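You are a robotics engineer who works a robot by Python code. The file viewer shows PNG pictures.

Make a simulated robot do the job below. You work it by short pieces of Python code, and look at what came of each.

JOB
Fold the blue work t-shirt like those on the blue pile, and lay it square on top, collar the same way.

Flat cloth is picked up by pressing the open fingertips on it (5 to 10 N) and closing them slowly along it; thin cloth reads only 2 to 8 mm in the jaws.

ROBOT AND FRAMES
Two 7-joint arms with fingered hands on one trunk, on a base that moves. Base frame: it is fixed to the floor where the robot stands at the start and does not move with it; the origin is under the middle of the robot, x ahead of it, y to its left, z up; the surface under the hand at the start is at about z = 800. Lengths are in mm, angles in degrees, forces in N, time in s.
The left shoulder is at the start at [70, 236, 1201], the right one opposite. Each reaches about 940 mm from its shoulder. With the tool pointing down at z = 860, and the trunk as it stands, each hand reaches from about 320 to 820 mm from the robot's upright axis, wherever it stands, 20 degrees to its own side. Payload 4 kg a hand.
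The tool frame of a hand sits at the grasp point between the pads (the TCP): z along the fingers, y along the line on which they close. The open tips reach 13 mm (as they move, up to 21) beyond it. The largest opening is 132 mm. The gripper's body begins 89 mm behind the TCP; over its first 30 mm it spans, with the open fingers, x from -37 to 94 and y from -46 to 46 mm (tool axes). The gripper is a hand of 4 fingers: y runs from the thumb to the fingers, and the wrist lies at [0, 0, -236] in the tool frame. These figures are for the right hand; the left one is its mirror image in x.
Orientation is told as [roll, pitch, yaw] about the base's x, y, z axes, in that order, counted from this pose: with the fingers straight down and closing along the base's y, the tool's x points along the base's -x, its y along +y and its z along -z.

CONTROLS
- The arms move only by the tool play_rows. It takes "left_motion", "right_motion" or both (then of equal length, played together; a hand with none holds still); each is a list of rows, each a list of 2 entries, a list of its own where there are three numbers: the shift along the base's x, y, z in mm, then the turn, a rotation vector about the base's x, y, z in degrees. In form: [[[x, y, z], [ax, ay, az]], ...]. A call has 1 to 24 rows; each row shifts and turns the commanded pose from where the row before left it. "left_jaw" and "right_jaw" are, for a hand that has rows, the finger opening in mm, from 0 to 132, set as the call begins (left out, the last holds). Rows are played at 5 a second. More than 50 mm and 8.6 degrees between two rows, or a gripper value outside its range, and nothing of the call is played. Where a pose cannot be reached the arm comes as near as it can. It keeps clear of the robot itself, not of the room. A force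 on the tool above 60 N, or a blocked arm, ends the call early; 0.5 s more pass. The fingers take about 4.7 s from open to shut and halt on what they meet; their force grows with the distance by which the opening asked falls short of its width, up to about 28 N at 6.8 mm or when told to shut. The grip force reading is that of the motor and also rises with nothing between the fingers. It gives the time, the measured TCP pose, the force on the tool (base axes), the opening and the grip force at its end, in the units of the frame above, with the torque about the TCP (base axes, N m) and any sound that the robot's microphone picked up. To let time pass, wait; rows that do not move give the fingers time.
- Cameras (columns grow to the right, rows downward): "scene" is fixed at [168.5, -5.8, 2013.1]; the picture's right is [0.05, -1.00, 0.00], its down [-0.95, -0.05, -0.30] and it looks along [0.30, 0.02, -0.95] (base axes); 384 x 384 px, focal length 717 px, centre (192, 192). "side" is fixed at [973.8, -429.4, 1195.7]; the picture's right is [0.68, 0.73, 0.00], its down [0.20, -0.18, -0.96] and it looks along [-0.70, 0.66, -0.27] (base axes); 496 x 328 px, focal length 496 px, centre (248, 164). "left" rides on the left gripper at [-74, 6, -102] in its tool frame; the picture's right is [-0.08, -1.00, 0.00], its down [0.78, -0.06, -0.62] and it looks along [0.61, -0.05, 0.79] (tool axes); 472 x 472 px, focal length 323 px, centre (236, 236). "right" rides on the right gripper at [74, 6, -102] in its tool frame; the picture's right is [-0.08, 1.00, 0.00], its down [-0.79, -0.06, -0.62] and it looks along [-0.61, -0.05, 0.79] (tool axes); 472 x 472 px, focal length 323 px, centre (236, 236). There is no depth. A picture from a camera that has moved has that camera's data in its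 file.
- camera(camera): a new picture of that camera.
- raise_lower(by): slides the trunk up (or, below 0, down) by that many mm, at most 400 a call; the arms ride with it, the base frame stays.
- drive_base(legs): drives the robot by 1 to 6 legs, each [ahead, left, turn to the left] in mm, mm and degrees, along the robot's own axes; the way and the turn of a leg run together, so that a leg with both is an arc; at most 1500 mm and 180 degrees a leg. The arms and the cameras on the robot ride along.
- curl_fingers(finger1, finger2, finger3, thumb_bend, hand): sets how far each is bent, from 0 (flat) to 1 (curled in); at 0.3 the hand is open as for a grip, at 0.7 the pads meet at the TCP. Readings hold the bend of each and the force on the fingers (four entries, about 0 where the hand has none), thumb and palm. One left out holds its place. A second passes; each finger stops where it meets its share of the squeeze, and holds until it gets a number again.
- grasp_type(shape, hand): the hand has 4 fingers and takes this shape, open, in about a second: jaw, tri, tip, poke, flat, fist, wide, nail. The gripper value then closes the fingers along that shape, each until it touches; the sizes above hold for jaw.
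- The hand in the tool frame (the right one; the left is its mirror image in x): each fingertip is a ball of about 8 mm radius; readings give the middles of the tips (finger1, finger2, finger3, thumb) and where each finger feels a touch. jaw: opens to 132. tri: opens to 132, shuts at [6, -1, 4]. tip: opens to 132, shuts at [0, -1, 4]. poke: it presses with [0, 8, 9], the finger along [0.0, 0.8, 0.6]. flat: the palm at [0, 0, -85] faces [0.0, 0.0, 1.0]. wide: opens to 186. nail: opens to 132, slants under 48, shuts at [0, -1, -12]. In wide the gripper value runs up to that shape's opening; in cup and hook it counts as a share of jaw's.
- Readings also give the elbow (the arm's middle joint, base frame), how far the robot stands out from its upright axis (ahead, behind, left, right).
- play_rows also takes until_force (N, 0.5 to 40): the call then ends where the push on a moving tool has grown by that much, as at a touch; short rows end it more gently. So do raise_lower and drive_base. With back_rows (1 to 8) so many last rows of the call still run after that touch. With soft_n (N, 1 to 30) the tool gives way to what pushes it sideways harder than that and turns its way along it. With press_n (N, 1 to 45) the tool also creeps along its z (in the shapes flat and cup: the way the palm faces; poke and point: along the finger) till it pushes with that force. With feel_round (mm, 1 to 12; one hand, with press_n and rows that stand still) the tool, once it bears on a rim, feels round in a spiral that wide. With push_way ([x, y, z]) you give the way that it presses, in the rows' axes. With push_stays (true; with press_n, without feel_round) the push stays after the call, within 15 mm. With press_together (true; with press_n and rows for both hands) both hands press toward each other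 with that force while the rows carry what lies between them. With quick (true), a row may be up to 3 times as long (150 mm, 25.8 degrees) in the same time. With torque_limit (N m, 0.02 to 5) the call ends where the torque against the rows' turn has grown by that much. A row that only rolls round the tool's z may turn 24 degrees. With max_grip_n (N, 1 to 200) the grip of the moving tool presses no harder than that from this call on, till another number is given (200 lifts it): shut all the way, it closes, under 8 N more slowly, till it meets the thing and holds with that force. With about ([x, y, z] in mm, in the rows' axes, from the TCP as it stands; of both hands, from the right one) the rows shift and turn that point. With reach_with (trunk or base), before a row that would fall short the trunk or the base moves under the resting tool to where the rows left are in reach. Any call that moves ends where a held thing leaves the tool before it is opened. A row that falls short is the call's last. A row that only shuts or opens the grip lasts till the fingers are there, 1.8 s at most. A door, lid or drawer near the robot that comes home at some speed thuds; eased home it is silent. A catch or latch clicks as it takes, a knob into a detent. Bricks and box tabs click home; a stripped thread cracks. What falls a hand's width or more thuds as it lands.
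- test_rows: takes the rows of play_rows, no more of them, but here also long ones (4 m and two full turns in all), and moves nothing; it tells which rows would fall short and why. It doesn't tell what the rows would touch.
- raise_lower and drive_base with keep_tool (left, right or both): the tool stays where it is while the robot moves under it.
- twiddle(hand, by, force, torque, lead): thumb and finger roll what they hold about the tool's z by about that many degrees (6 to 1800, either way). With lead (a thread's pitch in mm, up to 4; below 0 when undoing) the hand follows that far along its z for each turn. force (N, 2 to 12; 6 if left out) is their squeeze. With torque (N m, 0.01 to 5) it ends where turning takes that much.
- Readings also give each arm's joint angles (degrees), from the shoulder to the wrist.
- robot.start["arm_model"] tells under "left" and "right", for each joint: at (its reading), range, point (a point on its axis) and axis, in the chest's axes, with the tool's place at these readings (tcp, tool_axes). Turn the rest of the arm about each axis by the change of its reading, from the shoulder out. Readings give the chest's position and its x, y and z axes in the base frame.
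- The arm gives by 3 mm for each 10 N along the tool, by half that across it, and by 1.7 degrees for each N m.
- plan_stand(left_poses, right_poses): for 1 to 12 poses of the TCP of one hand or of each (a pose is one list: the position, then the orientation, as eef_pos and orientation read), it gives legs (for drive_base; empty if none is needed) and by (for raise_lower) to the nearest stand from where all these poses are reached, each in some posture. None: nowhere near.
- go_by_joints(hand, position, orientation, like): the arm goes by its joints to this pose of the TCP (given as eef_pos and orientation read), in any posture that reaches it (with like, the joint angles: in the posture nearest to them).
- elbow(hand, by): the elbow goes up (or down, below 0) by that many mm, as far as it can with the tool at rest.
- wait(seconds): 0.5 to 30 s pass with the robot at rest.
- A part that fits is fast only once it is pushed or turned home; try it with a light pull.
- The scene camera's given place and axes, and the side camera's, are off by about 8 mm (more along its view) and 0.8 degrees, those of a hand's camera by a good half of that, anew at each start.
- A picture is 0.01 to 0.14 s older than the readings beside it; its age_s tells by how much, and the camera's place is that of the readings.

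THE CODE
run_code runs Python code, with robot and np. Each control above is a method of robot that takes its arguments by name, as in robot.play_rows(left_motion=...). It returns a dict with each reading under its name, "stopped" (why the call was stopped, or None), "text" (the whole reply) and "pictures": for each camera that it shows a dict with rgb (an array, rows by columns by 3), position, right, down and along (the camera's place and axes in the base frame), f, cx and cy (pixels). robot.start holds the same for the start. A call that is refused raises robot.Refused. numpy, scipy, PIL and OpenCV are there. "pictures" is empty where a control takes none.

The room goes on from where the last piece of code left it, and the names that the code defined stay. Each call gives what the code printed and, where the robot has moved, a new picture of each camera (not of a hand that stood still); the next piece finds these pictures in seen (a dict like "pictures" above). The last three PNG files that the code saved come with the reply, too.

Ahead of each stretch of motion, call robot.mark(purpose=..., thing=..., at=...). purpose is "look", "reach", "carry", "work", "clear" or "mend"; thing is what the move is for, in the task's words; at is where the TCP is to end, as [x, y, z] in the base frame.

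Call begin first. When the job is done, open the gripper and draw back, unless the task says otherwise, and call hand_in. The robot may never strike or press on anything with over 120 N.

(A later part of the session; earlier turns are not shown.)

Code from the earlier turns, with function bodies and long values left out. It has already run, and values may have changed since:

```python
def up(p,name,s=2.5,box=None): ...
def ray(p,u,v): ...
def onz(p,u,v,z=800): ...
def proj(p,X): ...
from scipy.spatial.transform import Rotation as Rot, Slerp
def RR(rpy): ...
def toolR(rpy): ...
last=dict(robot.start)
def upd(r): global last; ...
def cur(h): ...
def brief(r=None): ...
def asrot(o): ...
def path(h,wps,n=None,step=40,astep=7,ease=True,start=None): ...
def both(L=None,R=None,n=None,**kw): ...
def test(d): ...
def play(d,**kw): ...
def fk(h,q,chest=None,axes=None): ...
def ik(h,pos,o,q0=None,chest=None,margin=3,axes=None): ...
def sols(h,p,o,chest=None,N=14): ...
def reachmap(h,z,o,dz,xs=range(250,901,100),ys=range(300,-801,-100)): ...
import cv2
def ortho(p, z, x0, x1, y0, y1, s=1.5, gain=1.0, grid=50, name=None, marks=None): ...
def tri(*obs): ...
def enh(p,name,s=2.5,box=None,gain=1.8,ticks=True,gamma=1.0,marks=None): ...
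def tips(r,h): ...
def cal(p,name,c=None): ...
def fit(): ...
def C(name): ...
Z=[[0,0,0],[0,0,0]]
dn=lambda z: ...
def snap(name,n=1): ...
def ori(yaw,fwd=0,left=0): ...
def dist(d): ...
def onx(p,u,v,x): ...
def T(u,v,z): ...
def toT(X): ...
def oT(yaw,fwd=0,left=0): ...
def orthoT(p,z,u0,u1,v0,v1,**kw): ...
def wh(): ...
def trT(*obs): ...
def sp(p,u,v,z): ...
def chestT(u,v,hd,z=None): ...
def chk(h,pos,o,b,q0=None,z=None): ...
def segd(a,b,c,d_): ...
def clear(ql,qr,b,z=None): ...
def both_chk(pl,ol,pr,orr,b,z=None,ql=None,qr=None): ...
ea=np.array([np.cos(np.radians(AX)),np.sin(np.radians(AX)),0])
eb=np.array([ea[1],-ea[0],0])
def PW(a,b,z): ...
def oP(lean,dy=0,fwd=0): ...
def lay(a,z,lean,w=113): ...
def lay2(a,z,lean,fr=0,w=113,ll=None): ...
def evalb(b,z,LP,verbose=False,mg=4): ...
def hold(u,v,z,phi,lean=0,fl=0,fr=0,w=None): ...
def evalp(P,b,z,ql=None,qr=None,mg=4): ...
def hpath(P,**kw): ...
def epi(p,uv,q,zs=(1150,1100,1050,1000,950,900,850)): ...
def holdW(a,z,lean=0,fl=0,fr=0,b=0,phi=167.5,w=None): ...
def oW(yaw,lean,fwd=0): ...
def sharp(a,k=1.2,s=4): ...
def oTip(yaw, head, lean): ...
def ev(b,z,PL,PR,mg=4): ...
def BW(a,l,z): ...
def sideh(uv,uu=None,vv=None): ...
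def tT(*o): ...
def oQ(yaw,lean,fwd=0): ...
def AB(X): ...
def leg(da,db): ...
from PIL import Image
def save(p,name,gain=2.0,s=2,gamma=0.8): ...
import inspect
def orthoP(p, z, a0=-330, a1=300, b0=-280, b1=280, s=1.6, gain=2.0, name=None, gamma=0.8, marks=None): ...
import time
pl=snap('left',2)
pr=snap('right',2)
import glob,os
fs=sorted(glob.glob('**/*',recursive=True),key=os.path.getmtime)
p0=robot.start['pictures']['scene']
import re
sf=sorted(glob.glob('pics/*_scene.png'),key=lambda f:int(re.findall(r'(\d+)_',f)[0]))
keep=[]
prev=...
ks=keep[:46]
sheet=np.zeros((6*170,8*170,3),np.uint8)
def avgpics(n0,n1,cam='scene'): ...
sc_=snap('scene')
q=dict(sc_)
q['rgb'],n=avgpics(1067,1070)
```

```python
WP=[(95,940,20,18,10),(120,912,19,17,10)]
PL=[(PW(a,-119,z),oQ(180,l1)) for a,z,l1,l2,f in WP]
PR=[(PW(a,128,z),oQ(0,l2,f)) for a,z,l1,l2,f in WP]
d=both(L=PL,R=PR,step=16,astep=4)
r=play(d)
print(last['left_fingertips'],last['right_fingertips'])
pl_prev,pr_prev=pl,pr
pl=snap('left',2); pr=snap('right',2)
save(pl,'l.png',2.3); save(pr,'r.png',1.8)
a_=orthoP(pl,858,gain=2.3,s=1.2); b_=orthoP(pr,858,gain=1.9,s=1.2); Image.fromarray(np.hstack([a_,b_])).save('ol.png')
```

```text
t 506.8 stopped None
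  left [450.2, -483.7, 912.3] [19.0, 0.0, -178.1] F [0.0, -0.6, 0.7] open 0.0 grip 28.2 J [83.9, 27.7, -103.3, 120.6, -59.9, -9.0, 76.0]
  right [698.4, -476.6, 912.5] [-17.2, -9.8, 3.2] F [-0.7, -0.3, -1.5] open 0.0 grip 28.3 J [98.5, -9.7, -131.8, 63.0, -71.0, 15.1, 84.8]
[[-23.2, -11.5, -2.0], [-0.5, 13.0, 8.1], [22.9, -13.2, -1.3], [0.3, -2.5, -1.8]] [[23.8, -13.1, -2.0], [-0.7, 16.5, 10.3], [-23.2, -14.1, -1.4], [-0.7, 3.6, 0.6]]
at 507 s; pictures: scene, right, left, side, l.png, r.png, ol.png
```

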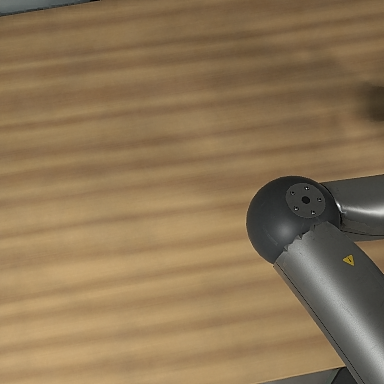

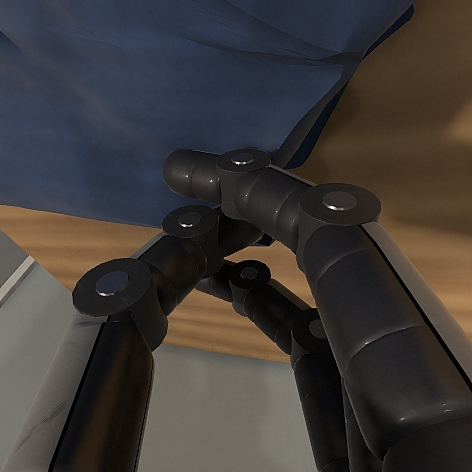

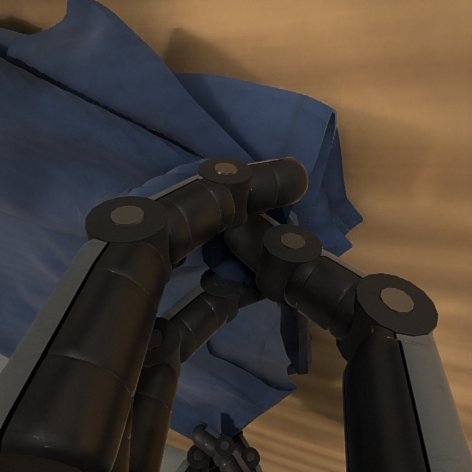

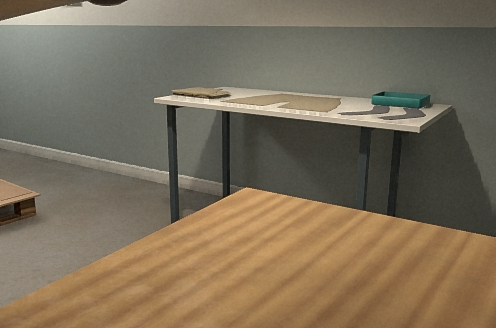

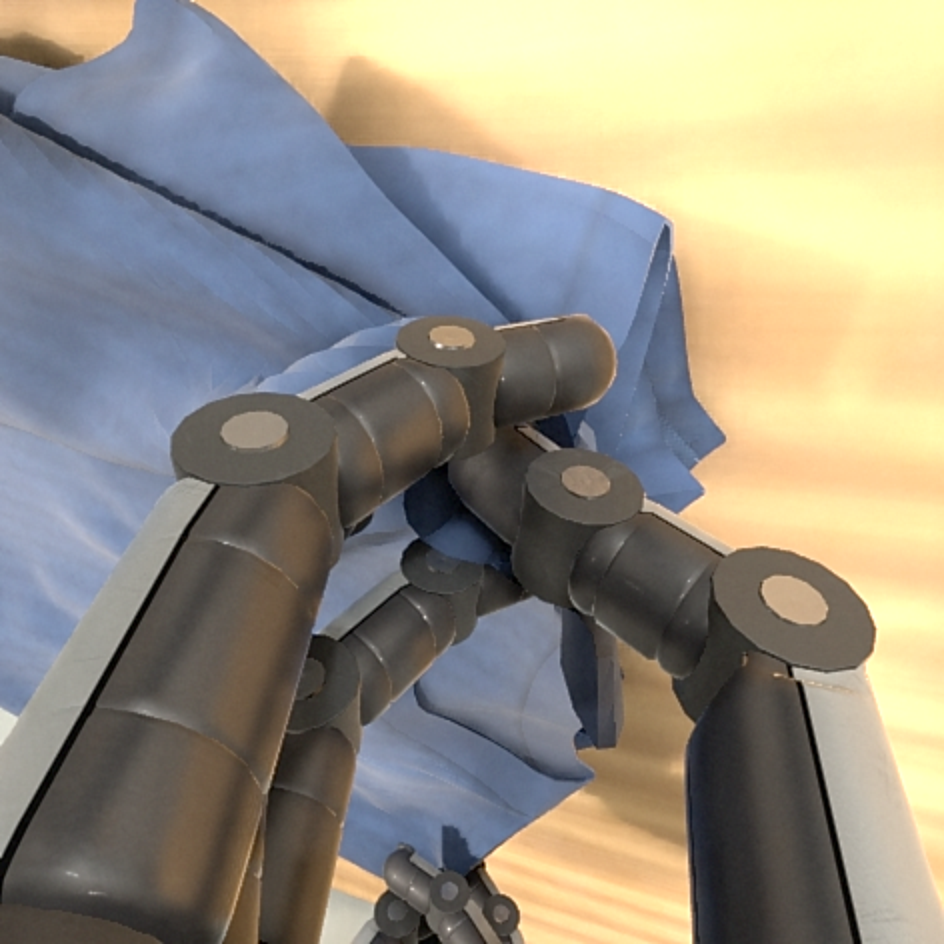

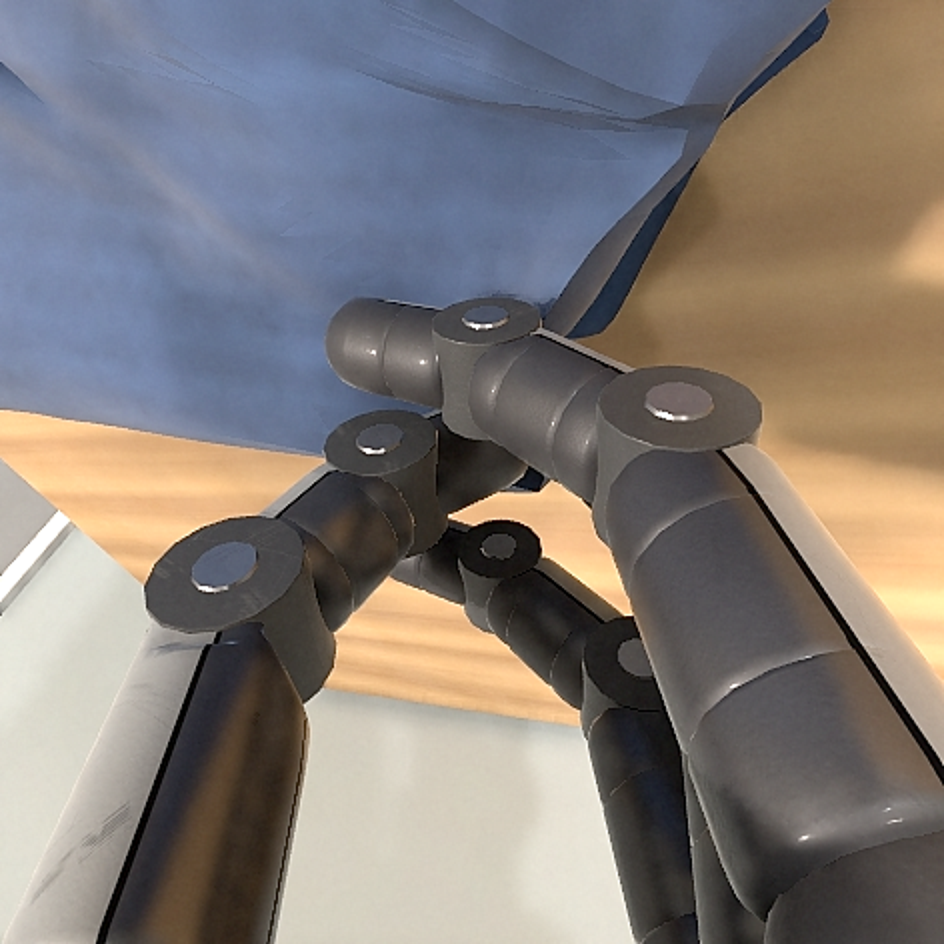

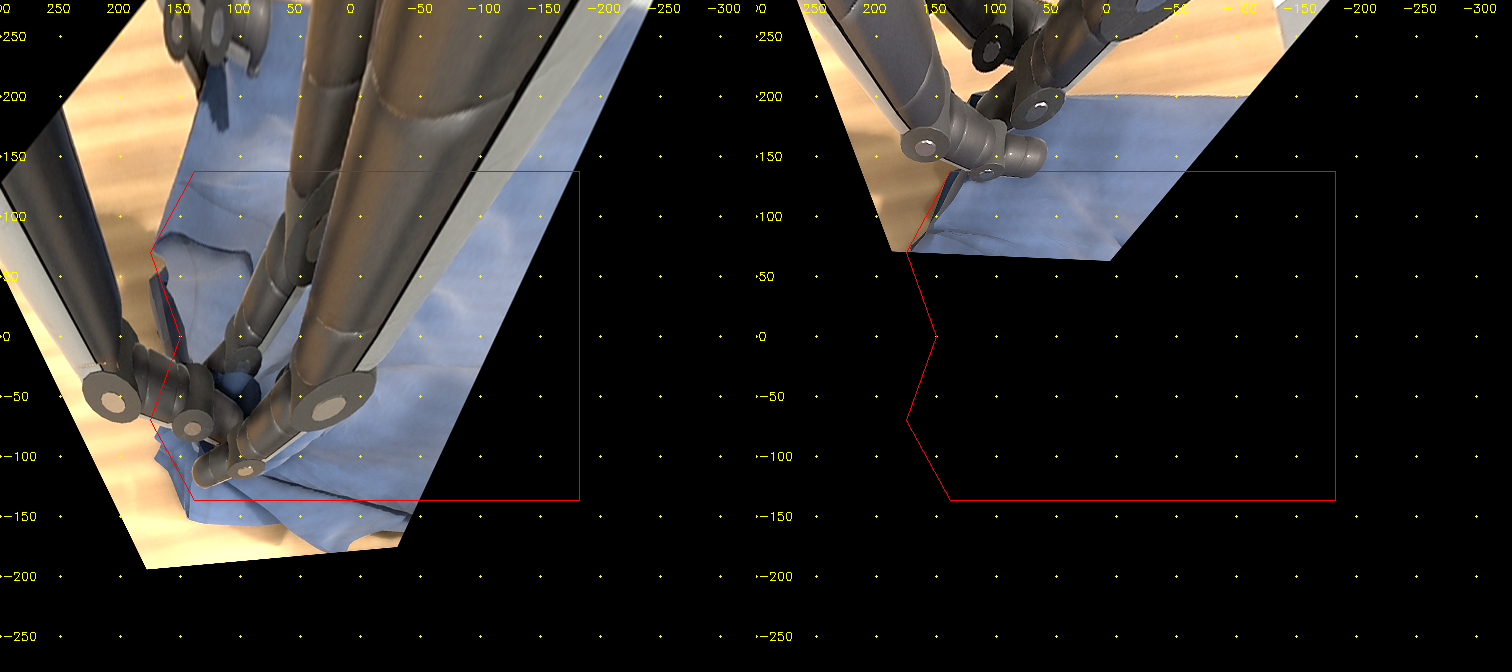

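```python
d=both(L=[(PW(119,-121,880),oQ(180,18))],R=[(PW(118,126,886),oQ(0,16,10))],step=12,astep=4)
r=play(d,until_force=5)
robot.mark(purpose='clear',thing='blue work t-shirt: let go of far shoulder',at=PW(135,126,935).round(0).tolist())
r=upd(robot.play_rows(right_motion=[Z]*9,right_jaw=46)); brief(r)
d=both(R=[(PW(130,126,892),None),(PW(138,126,935),None)],step=14)
r=play(d)
pl=snap('left',2); pr=snap('right',2)
save(pl,'l.png',2.3); save(pr,'r.png',1.8)
```

```text
t 509.0 stopped stopped in row 5 (left hand): the force on the tool changed by as much as was asked; the commanded pose now lies on the row's line, as far along as the tool got
  left [448.4, -484.9, 886.0] [18.2, 0.0, -178.2] F [-0.4, 0.7, 3.2] open 0.0 grip 28.1 J [81.1, 26.5, -104.9, 118.1, -58.8, -11.6, 73.8]
  right [695.7, -478.1, 889.0] [-16.3, -9.7, 3.1] F [-0.5, -0.3, -1.3] open 0.0 grip 28.5 J [96.0, -9.1, -132.0, 62.6, -69.2, 13.1, 85.2]
t 511.7 stopped None
  left [448.3, -485.0, 886.1] [18.2, -0.1, -178.2] F [-0.3, 0.7, 3.1] open 0.0 grip 28.0 J [81.1, 26.4, -104.9, 118.1, -58.8, -11.6, 73.8]
  right [695.6, -478.1, 889.4] [-16.3, -9.7, 3.1] F [-0.7, -0.9, -0.3] open 45.4 grip 0.1 J [96.1, -9.1, -132.0, 62.7, -69.2, 13.1, 85.1]
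t 513.5 stopped None
  left [448.3, -484.9, 886.2] [18.2, 0.0, -178.2] F [-0.3, 0.6, 3.0] open 0.0 grip 28.1 J [81.1, 26.5, -104.9, 118.1, -58.8, -11.6, 73.8]
  right [694.3, -457.7, 935.0] [-16.3, -9.7, 3.1] F [-0.8, -0.1, -1.4] open 45.4 grip 0.1 J [100.0, -10.8, -129.2, 61.6, -73.3, 16.3, 83.8]
at 514 s; pictures: scene, right, left, side, l.png, r.png
```

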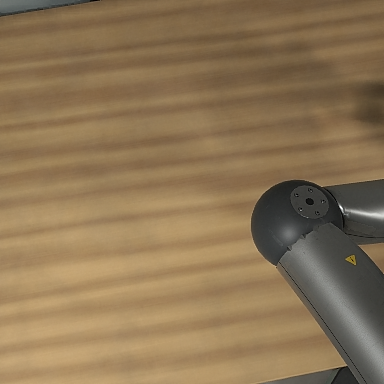

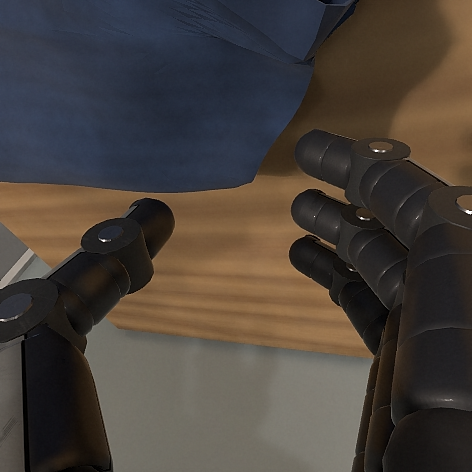

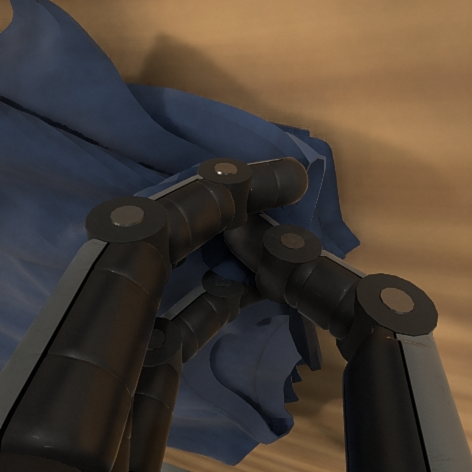

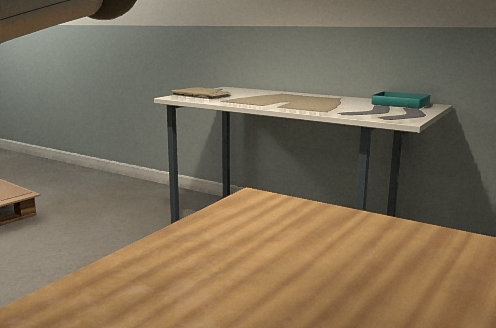

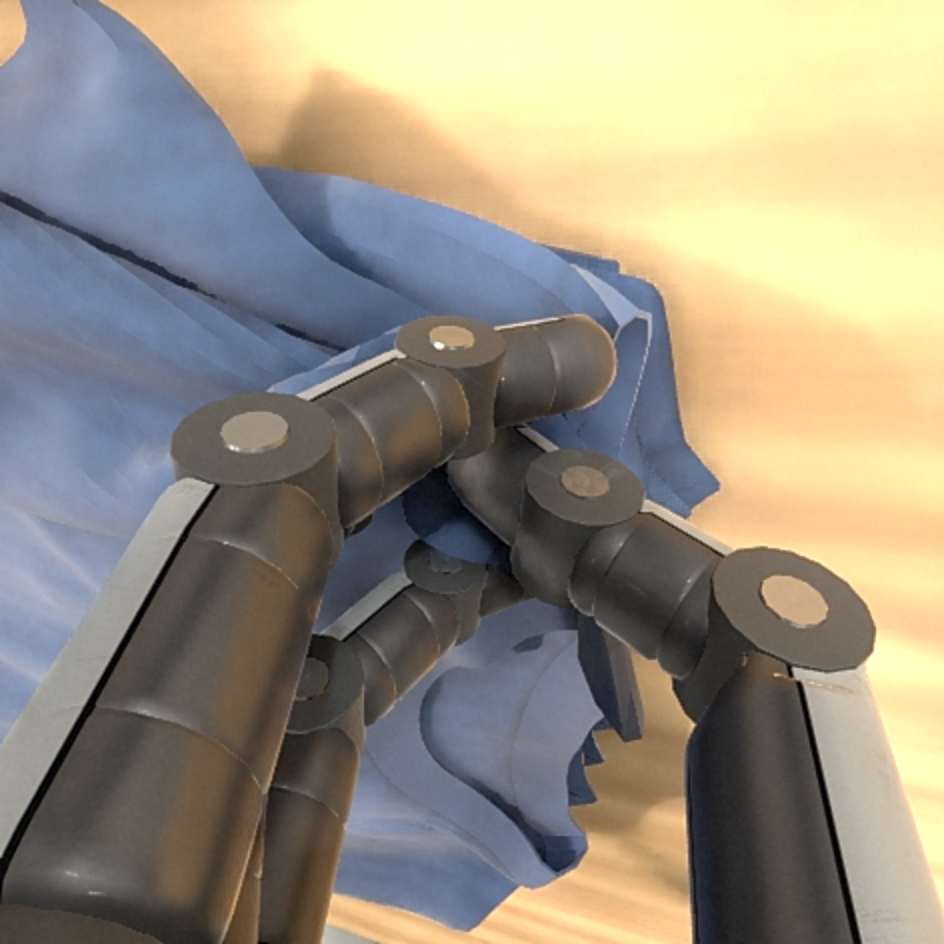

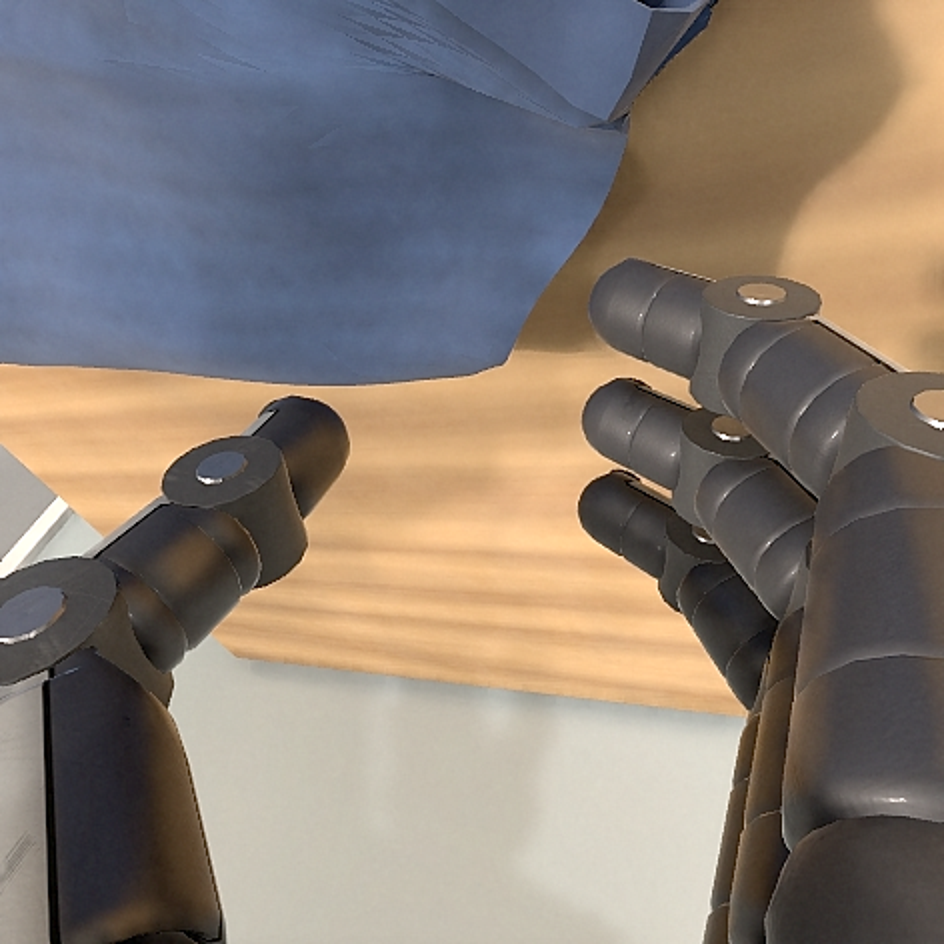

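```python
for tgt,o in [((-70,-120,1090),oQ(0,0,-5)),((-70,-130,1090),oQ(0,0,0)),((-90,-140,1080),oQ(0,-8,0)),((-70,-110,1090),oQ(0,-5,-12))]:
    d=both(R=[(PW(90,90,1020),oQ(0,10,6)),(PW(*tgt),o)],step=40,astep=6)
    print(tgt,len(d['right_motion'])); r=test(d)
    q,e=ik('right',PW(*tgt),o,q0=np.array(last['right_joint angles']),chest=np.array(last['chest position']),axes=np.array(last['chest axes']),margin=4)
    print(q.round(0),e,clear(np.array(last['left_joint angles']),q,(-49,-578,0)))
```

```text
(-70, -120, 1090) 12
every row is in reach
right fingertips at the last pose, as now bent (base frame): [[431.0, -643.0, 1086.0], [454.0, -643.0, 1085.0], [477.0, -643.0, 1083.0], [456.0, -706.0, 1086.0]]
[ 119.   48. -103.  140.  -80.   26.  105.] 12.638700197063912 (240, [[340.0, -215.0, 1255.0], [247.0, -1051.0, 1430.0]])
(-70, -130, 1090) 12
right hand would fall short: row 11, 12 (row 11: joint 4 at its end (1 is at the shoulder); short by 9.0 mm and 0.0 degrees; the last pose is in reach with the trunk moved by -150.0 mm; with reach_with the robot looks for a place from which the rows are in reach)
right fingertips at the last pose, as now bent (base frame): [[421.0, -643.0, 1084.0], [444.0, -644.0, 1085.0], [467.0, -643.0, 1085.0], [447.0, -707.0, 1086.0]]
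[ 120.   45. -103.  140.  -80.   24.  107.] 34.81046062171419 (233, [[340.0, -215.0, 1255.0], [255.0, -1038.0, 1439.0]])
(-90, -140, 1080) 13
right hand would fall short: row 11, 12, 13 (row 11: joint 4 at its end (1 is at the shoulder); short by 4.0 mm and 0.0 degrees; the last pose is in reach with the trunk moved by -200.0 mm; with reach_with the robot looks for a place from which the rows are in reach)
right fingertips at the last pose, as now bent (base frame): [[412.0, -663.0, 1079.0], [435.0, -663.0, 1080.0], [458.0, -663.0, 1080.0], [437.0, -726.0, 1072.0]]
[ 114.   59. -100.  140.  -80.   22.   95.] 55.433057104826474 (251, [[340.0, -215.0, 1255.0], [212.0, -1094.0, 1392.0]])
(-70, -110, 1090) 12
every row is in reach
right fingertips at the last pose, as now bent (base frame): [[441.0, -643.0, 1092.0], [464.0, -643.0, 1088.0], [486.0, -642.0, 1083.0], [465.0, -706.0, 1083.0]]
[ 127.   52. -115.  137.  -70.   30.   98.] 0.013568645764869092 (243, [[340.0, -215.0, 1255.0], [215.0, -1072.0, 1444.0]])
at 514 s; pictures: scene, side
```

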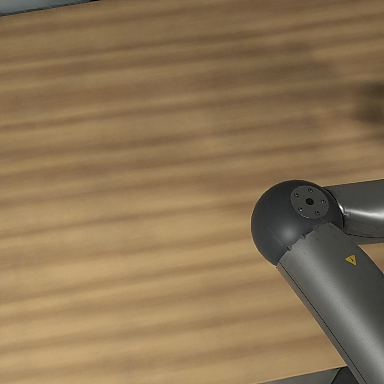

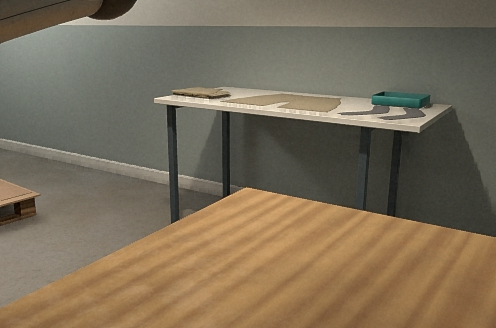

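```python
robot.mark(purpose='reach',thing='blue work t-shirt: near edge, to tuck the sleeve in',at=PW(-70,-110,1090).round(0).tolist())
d=both(R=[(PW(90,90,1020),oQ(0,10,5)),(PW(-10,0,1085),oQ(0,0,-8))],step=36,astep=6)
r=play(d,right_jaw=132)
prA=snap('right',3)
d=both(R=[(PW(-70,-110,1090),oQ(0,-5,-12))],step=36,astep=6)
r=play(d)
prB=snap('right',3)
save(prB,'r.png',2.0)
orthoP(prA,866,gain=2.2,name='oa.png'); orthoP(prB,866,gain=2.2,name='ob.png');
```

```text
t 516.3 stopped None
  left [448.5, -485.4, 886.1] [18.1, -0.1, -178.2] F [-0.5, 0.9, 3.3] open 0.0 grip 27.8 J [81.0, 26.5, -104.9, 118.0, -58.8, -11.6, 73.6]
  right [573.7, -610.9, 1085.1] [0.0, 7.7, 1.9] F [-0.6, 0.4, -1.0] open 132.1 grip 0.0 J [122.6, 33.6, -117.2, 113.7, -71.9, 28.8, 89.6]
t 517.9 stopped None
  left [448.2, -485.7, 885.9] [18.1, -0.1, -178.2] F [-0.6, 1.2, 3.0] open 0.0 grip 27.8 J [80.9, 26.5, -105.0, 117.8, -58.7, -11.5, 73.4]
  right [464.9, -673.6, 1089.9] [5.3, 11.8, 2.4] F [-0.6, 0.2, -0.9] open 132.1 grip 0.1 J [126.7, 52.8, -114.2, 138.4, -70.6, 29.5, 98.5]
at 518 s; pictures: scene, right, side, r.png, oa.png, ob.png
```

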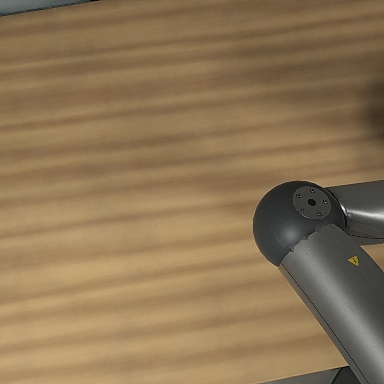

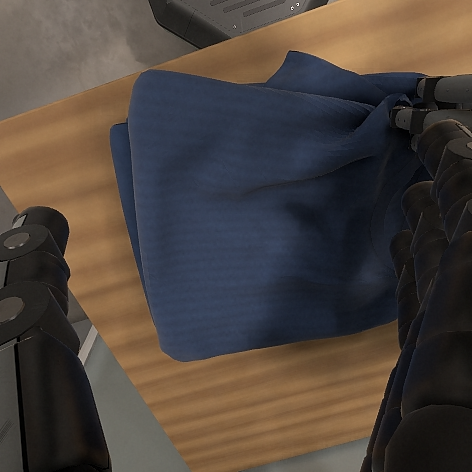

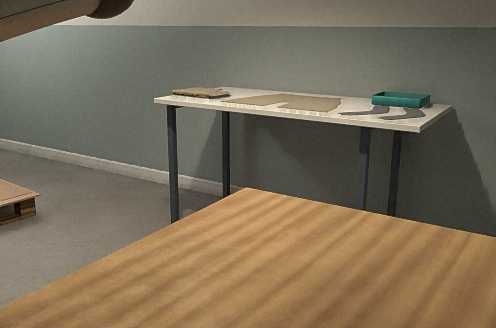

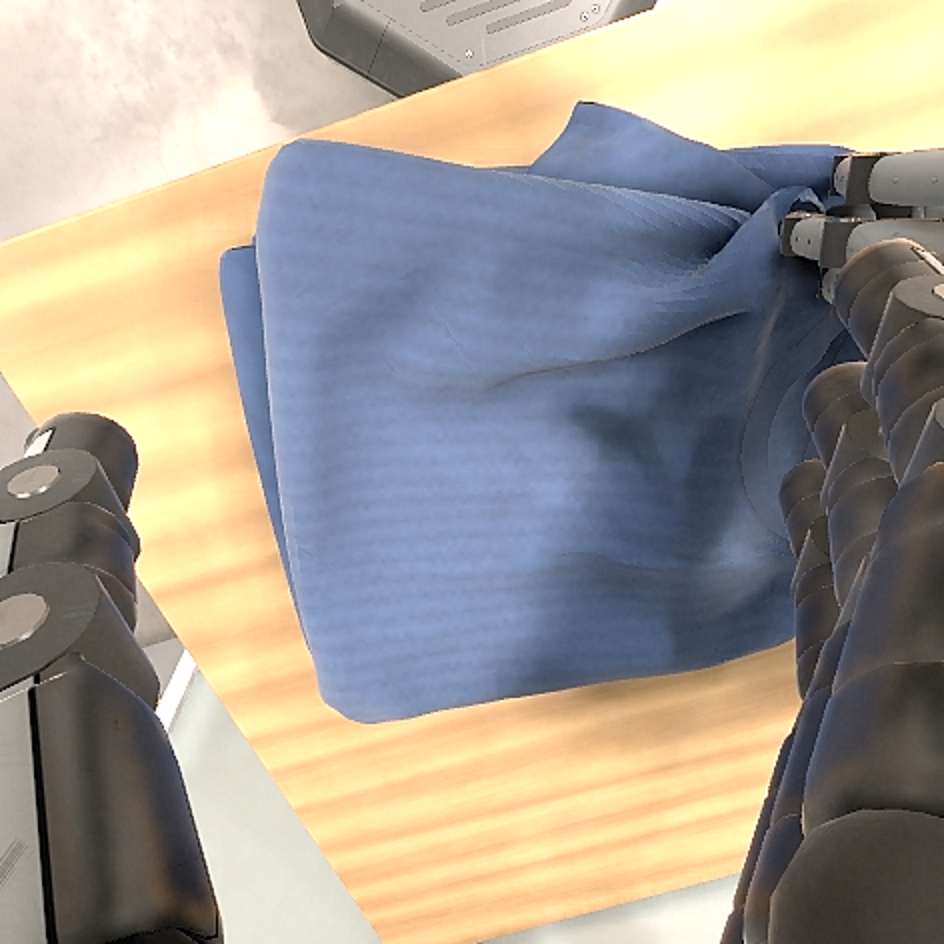

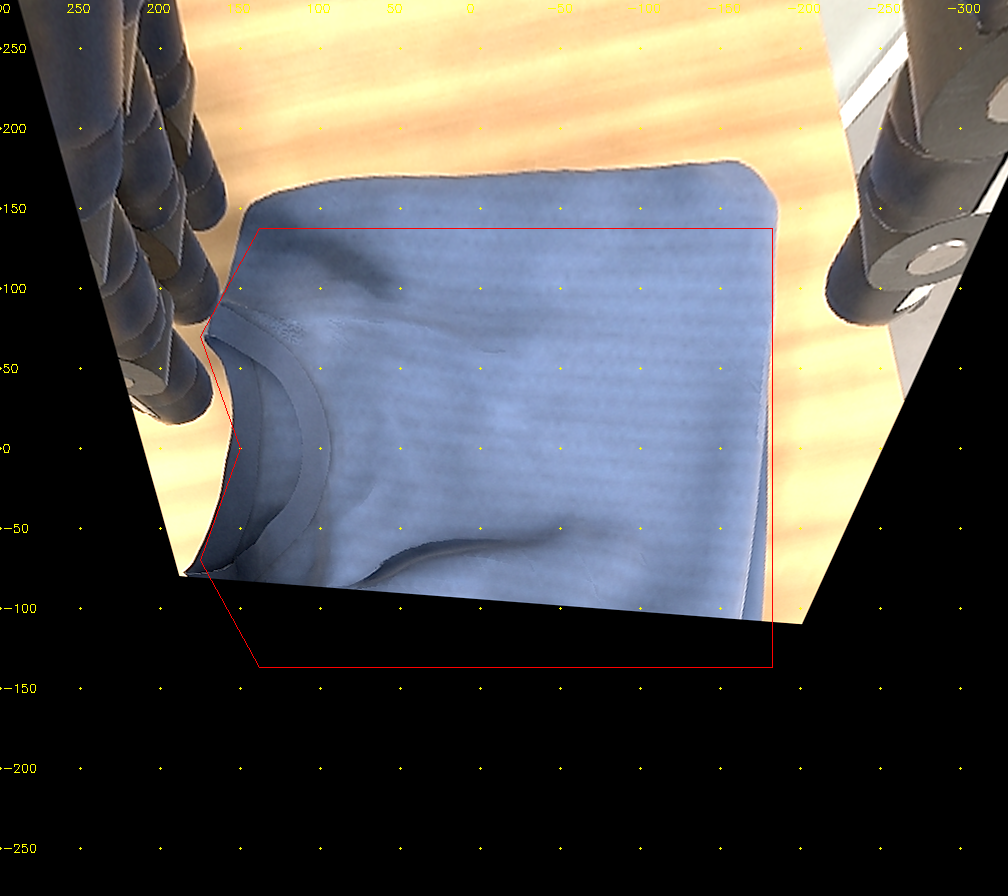

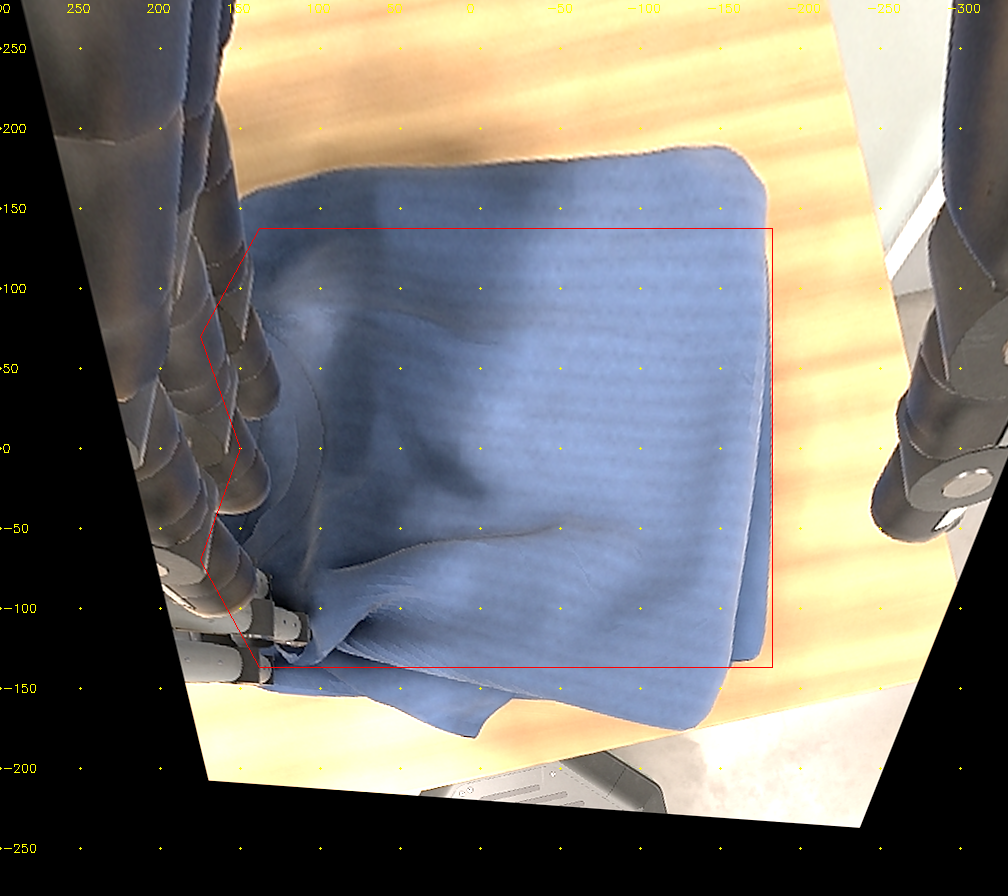

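```python
robot.mark(purpose='mend',thing='blue work t-shirt: lift near shoulder to tuck sleeve and side in',at=PW(40,-48,1018).round(0).tolist())
d=both(L=[(PW(100,-108,935),oQ(180,18,4)),(PW(65,-78,990),oQ(180,18,10)),(PW(40,-48,1018),oQ(180,18,15))],step=20,astep=4)
r=test(d)
if 'short' not in r['text']:
    r=play(d)
    prC=snap('right',3); pl=snap('left',2)
    save(prC,'r.png',2.0); save(pl,'l.png',2.3)
    orthoP(prC,860,gain=2.2,name='ob.png');
```

```text
every row is in reach
left fingertips at the last pose, as now bent (base frame): [[502.0, -551.0, 1009.0], [526.0, -576.0, 1014.0], [546.0, -547.0, 1021.0], [524.0, -558.0, 1017.0]]
t 521.0 stopped None
  left [524.8, -561.9, 1017.2] [18.5, 15.1, -175.7] F [-0.4, 0.3, -0.2] open 0.0 grip 27.6 J [94.3, 13.9, -94.9, 118.5, -66.7, -14.1, 89.8]
  right [465.4, -673.8, 1089.6] [5.2, 11.9, 2.4] F [-0.7, 0.2, -0.7] open 132.1 grip 0.0 J [126.8, 52.7, -114.2, 138.3, -70.6, 29.7, 98.5]
at 521 s; pictures: scene, left, side, r.png, l.png, ob.png
```

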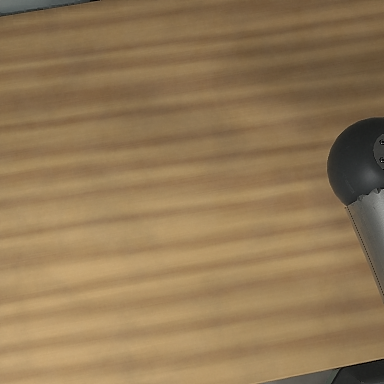

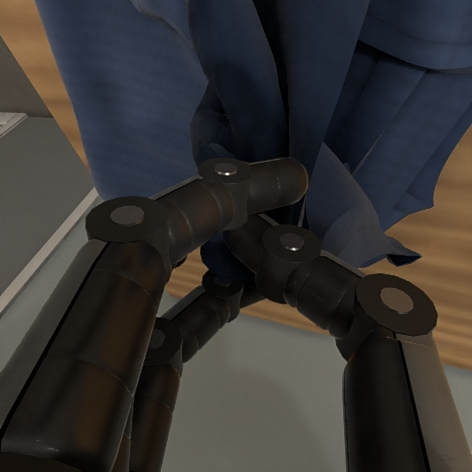

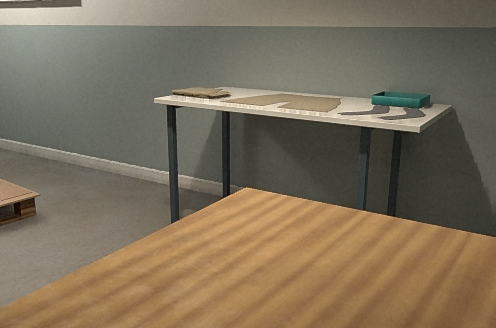

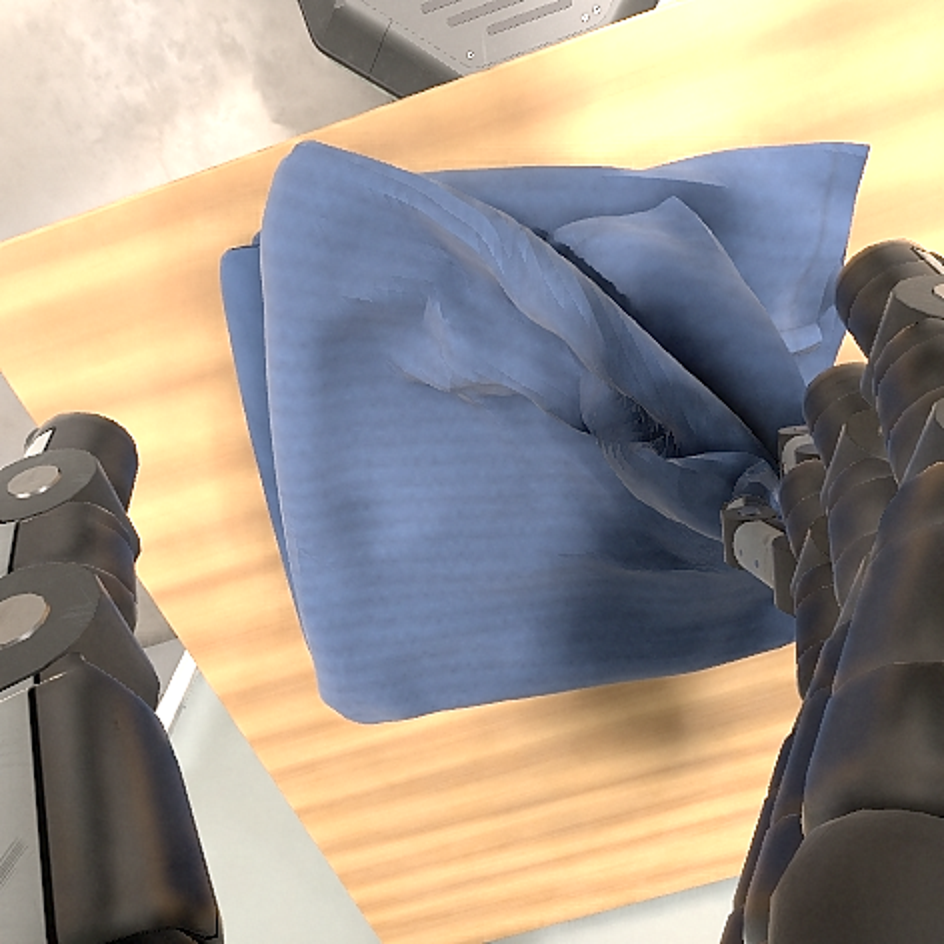

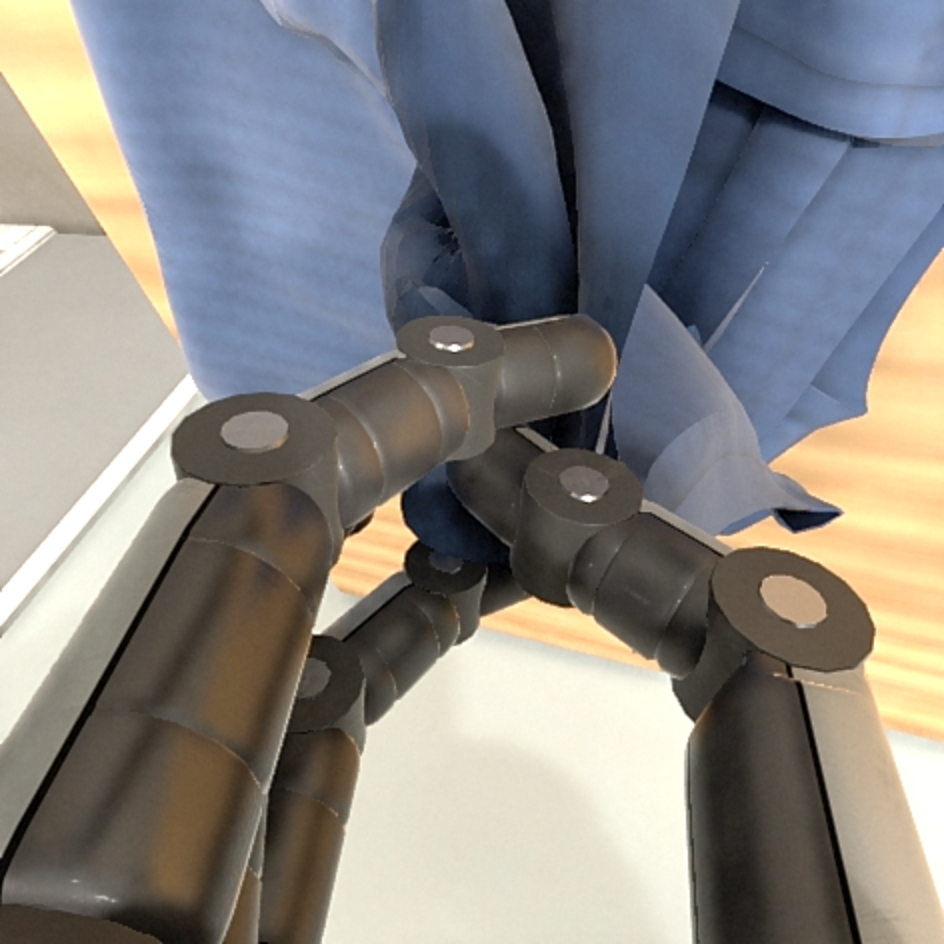

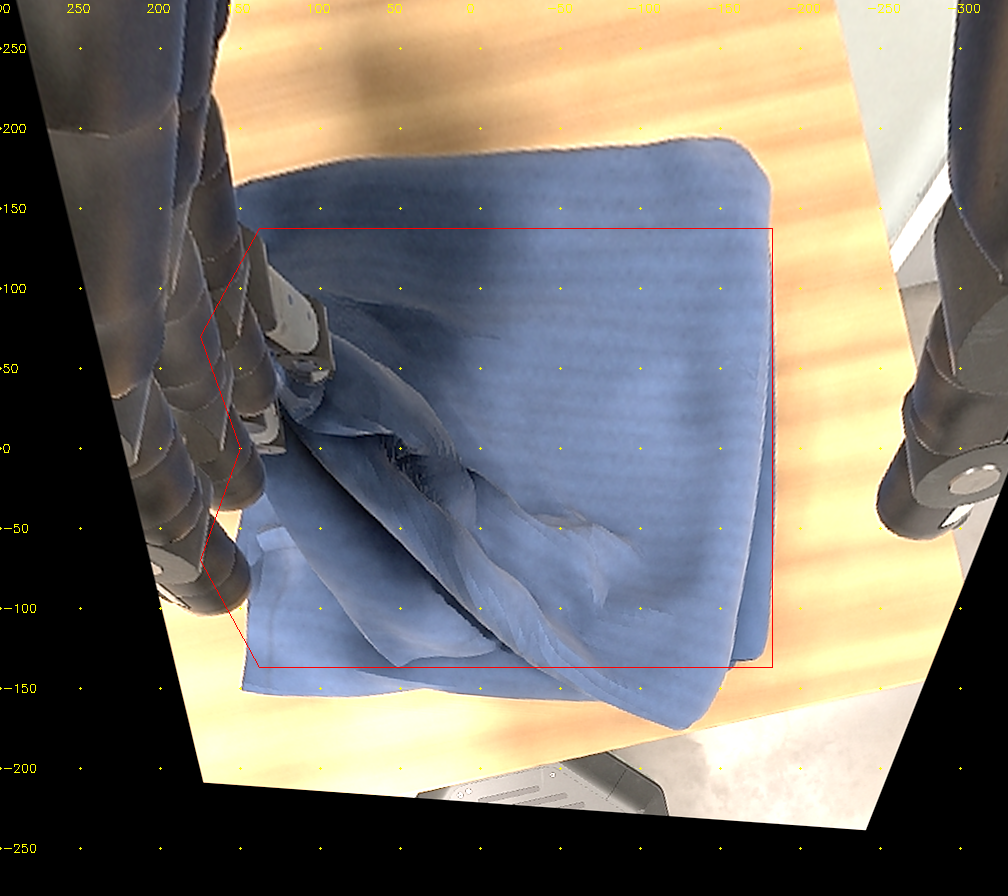

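```python
Zw=np.array([0,0,1.]); D0=np.diag([-1.,1,-1])
def oB(psi,p,roll=0):
    z=np.cos(np.radians(p))*(eb*np.cos(np.radians(psi))-ea*np.sin(np.radians(psi)))-np.sin(np.radians(p))*Zw
    y=-Zw-(-Zw@z)*z; y/=np.linalg.norm(y); x=np.cross(y,z)
    M=np.stack([x,y,z],1)@Rot.from_euler('z',roll,degrees=True).as_matrix()
    return Rot.from_matrix(M@D0)
def tcp_for(tipw,o,loc=(0,74,5)):
    return np.array(tipw,float)-(o.as_matrix()@D0)@np.array(loc,float)
o=oB(10,8)
poses=[(tcp_for(PW(-45,-230,900),o),o),(tcp_for(PW(-60,-130,868),o),o),(tcp_for(PW(-72,-70,868),o),o),(tcp_for(PW(90,-190,890),oB(0,8)),oB(0,8)),(tcp_for(PW(90,-95,868),oB(0,8)),oB(0,8))]
pL,oL=cur('left'); oL=asrot(oL)
res=[]
for x in (-130,-200,-270):
  for y in (-450,-530,-600):
    for hd in (-14.3,0):
      for z in (1200,1314):
        u,v,_=toT([x,y,0]); c,A=chestT(u,v,hd,z=z)
        ql,el=ik('left',np.array(pL),oL,q0=np.array(last['left_joint angles']),chest=c,axes=A,margin=5)
        qr=np.array([60,30,-100,110,-20,0,0.]); es=[]; Q=[]
        for p_,o_ in poses:
            qr,e=ik('right',p_,o_,q0=qr,chest=c,axes=A,margin=5); es.append(e); Q.append(qr)
        res.append((max(es+[el]),x,y,hd,z,round(el,1),np.round(es,1).tolist(),Q[0].round(0).tolist(),ql.round(0).tolist()))
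for r_ in res:
    if r_[0]<2: print(r_[1:])
```

```text
(-200, -530, -14.3, 1200, np.float64(0.0), [0.0, 0.0, 0.0, 0.0, 0.0], [77.0, 35.0, -106.0, 131.0, -38.0, -110.0, -37.0], [107.0, 4.0, -107.0, 54.0, -62.0, 21.0, 59.0])
(-200, -600, -14.3, 1314, np.float64(0.0), [0.1, 0.0, 0.0, 0.0, 0.0], [79.0, 12.0, -131.0, 111.0, -12.0, -110.0, -36.0], [97.0, 15.0, -107.0, 63.0, -55.0, 12.0, 55.0])
(-270, -530, -14.3, 1200, np.float64(1.2), [0.0, 0.0, 0.0, 0.0, 0.0], [84.0, 33.0, -109.0, 120.0, -42.0, -98.0, -30.0], [104.0, -14.0, -142.0, 21.0, -40.0, 55.0, 70.0])
(-270, -600, -14.3, 1200, np.float64(0.1), [0.0, 0.0, 0.0, 0.0, 0.0], [77.0, 24.0, -101.0, 114.0, -38.0, -102.0, -39.0], [109.0, -2.0, -138.0, 37.0, -39.0, 48.0, 67.0])
(-270, -600, -14.3, 1314, np.float64(0.1), [0.0, 0.0, 0.0, 0.0, 0.0], [78.0, 13.0, -121.0, 100.0, -37.0, -100.0, -20.0], [98.0, -1.0, -134.0, 35.0, -37.0, 39.0, 63.0])
at 521 s; pictures: none, as the robot has not moved
```

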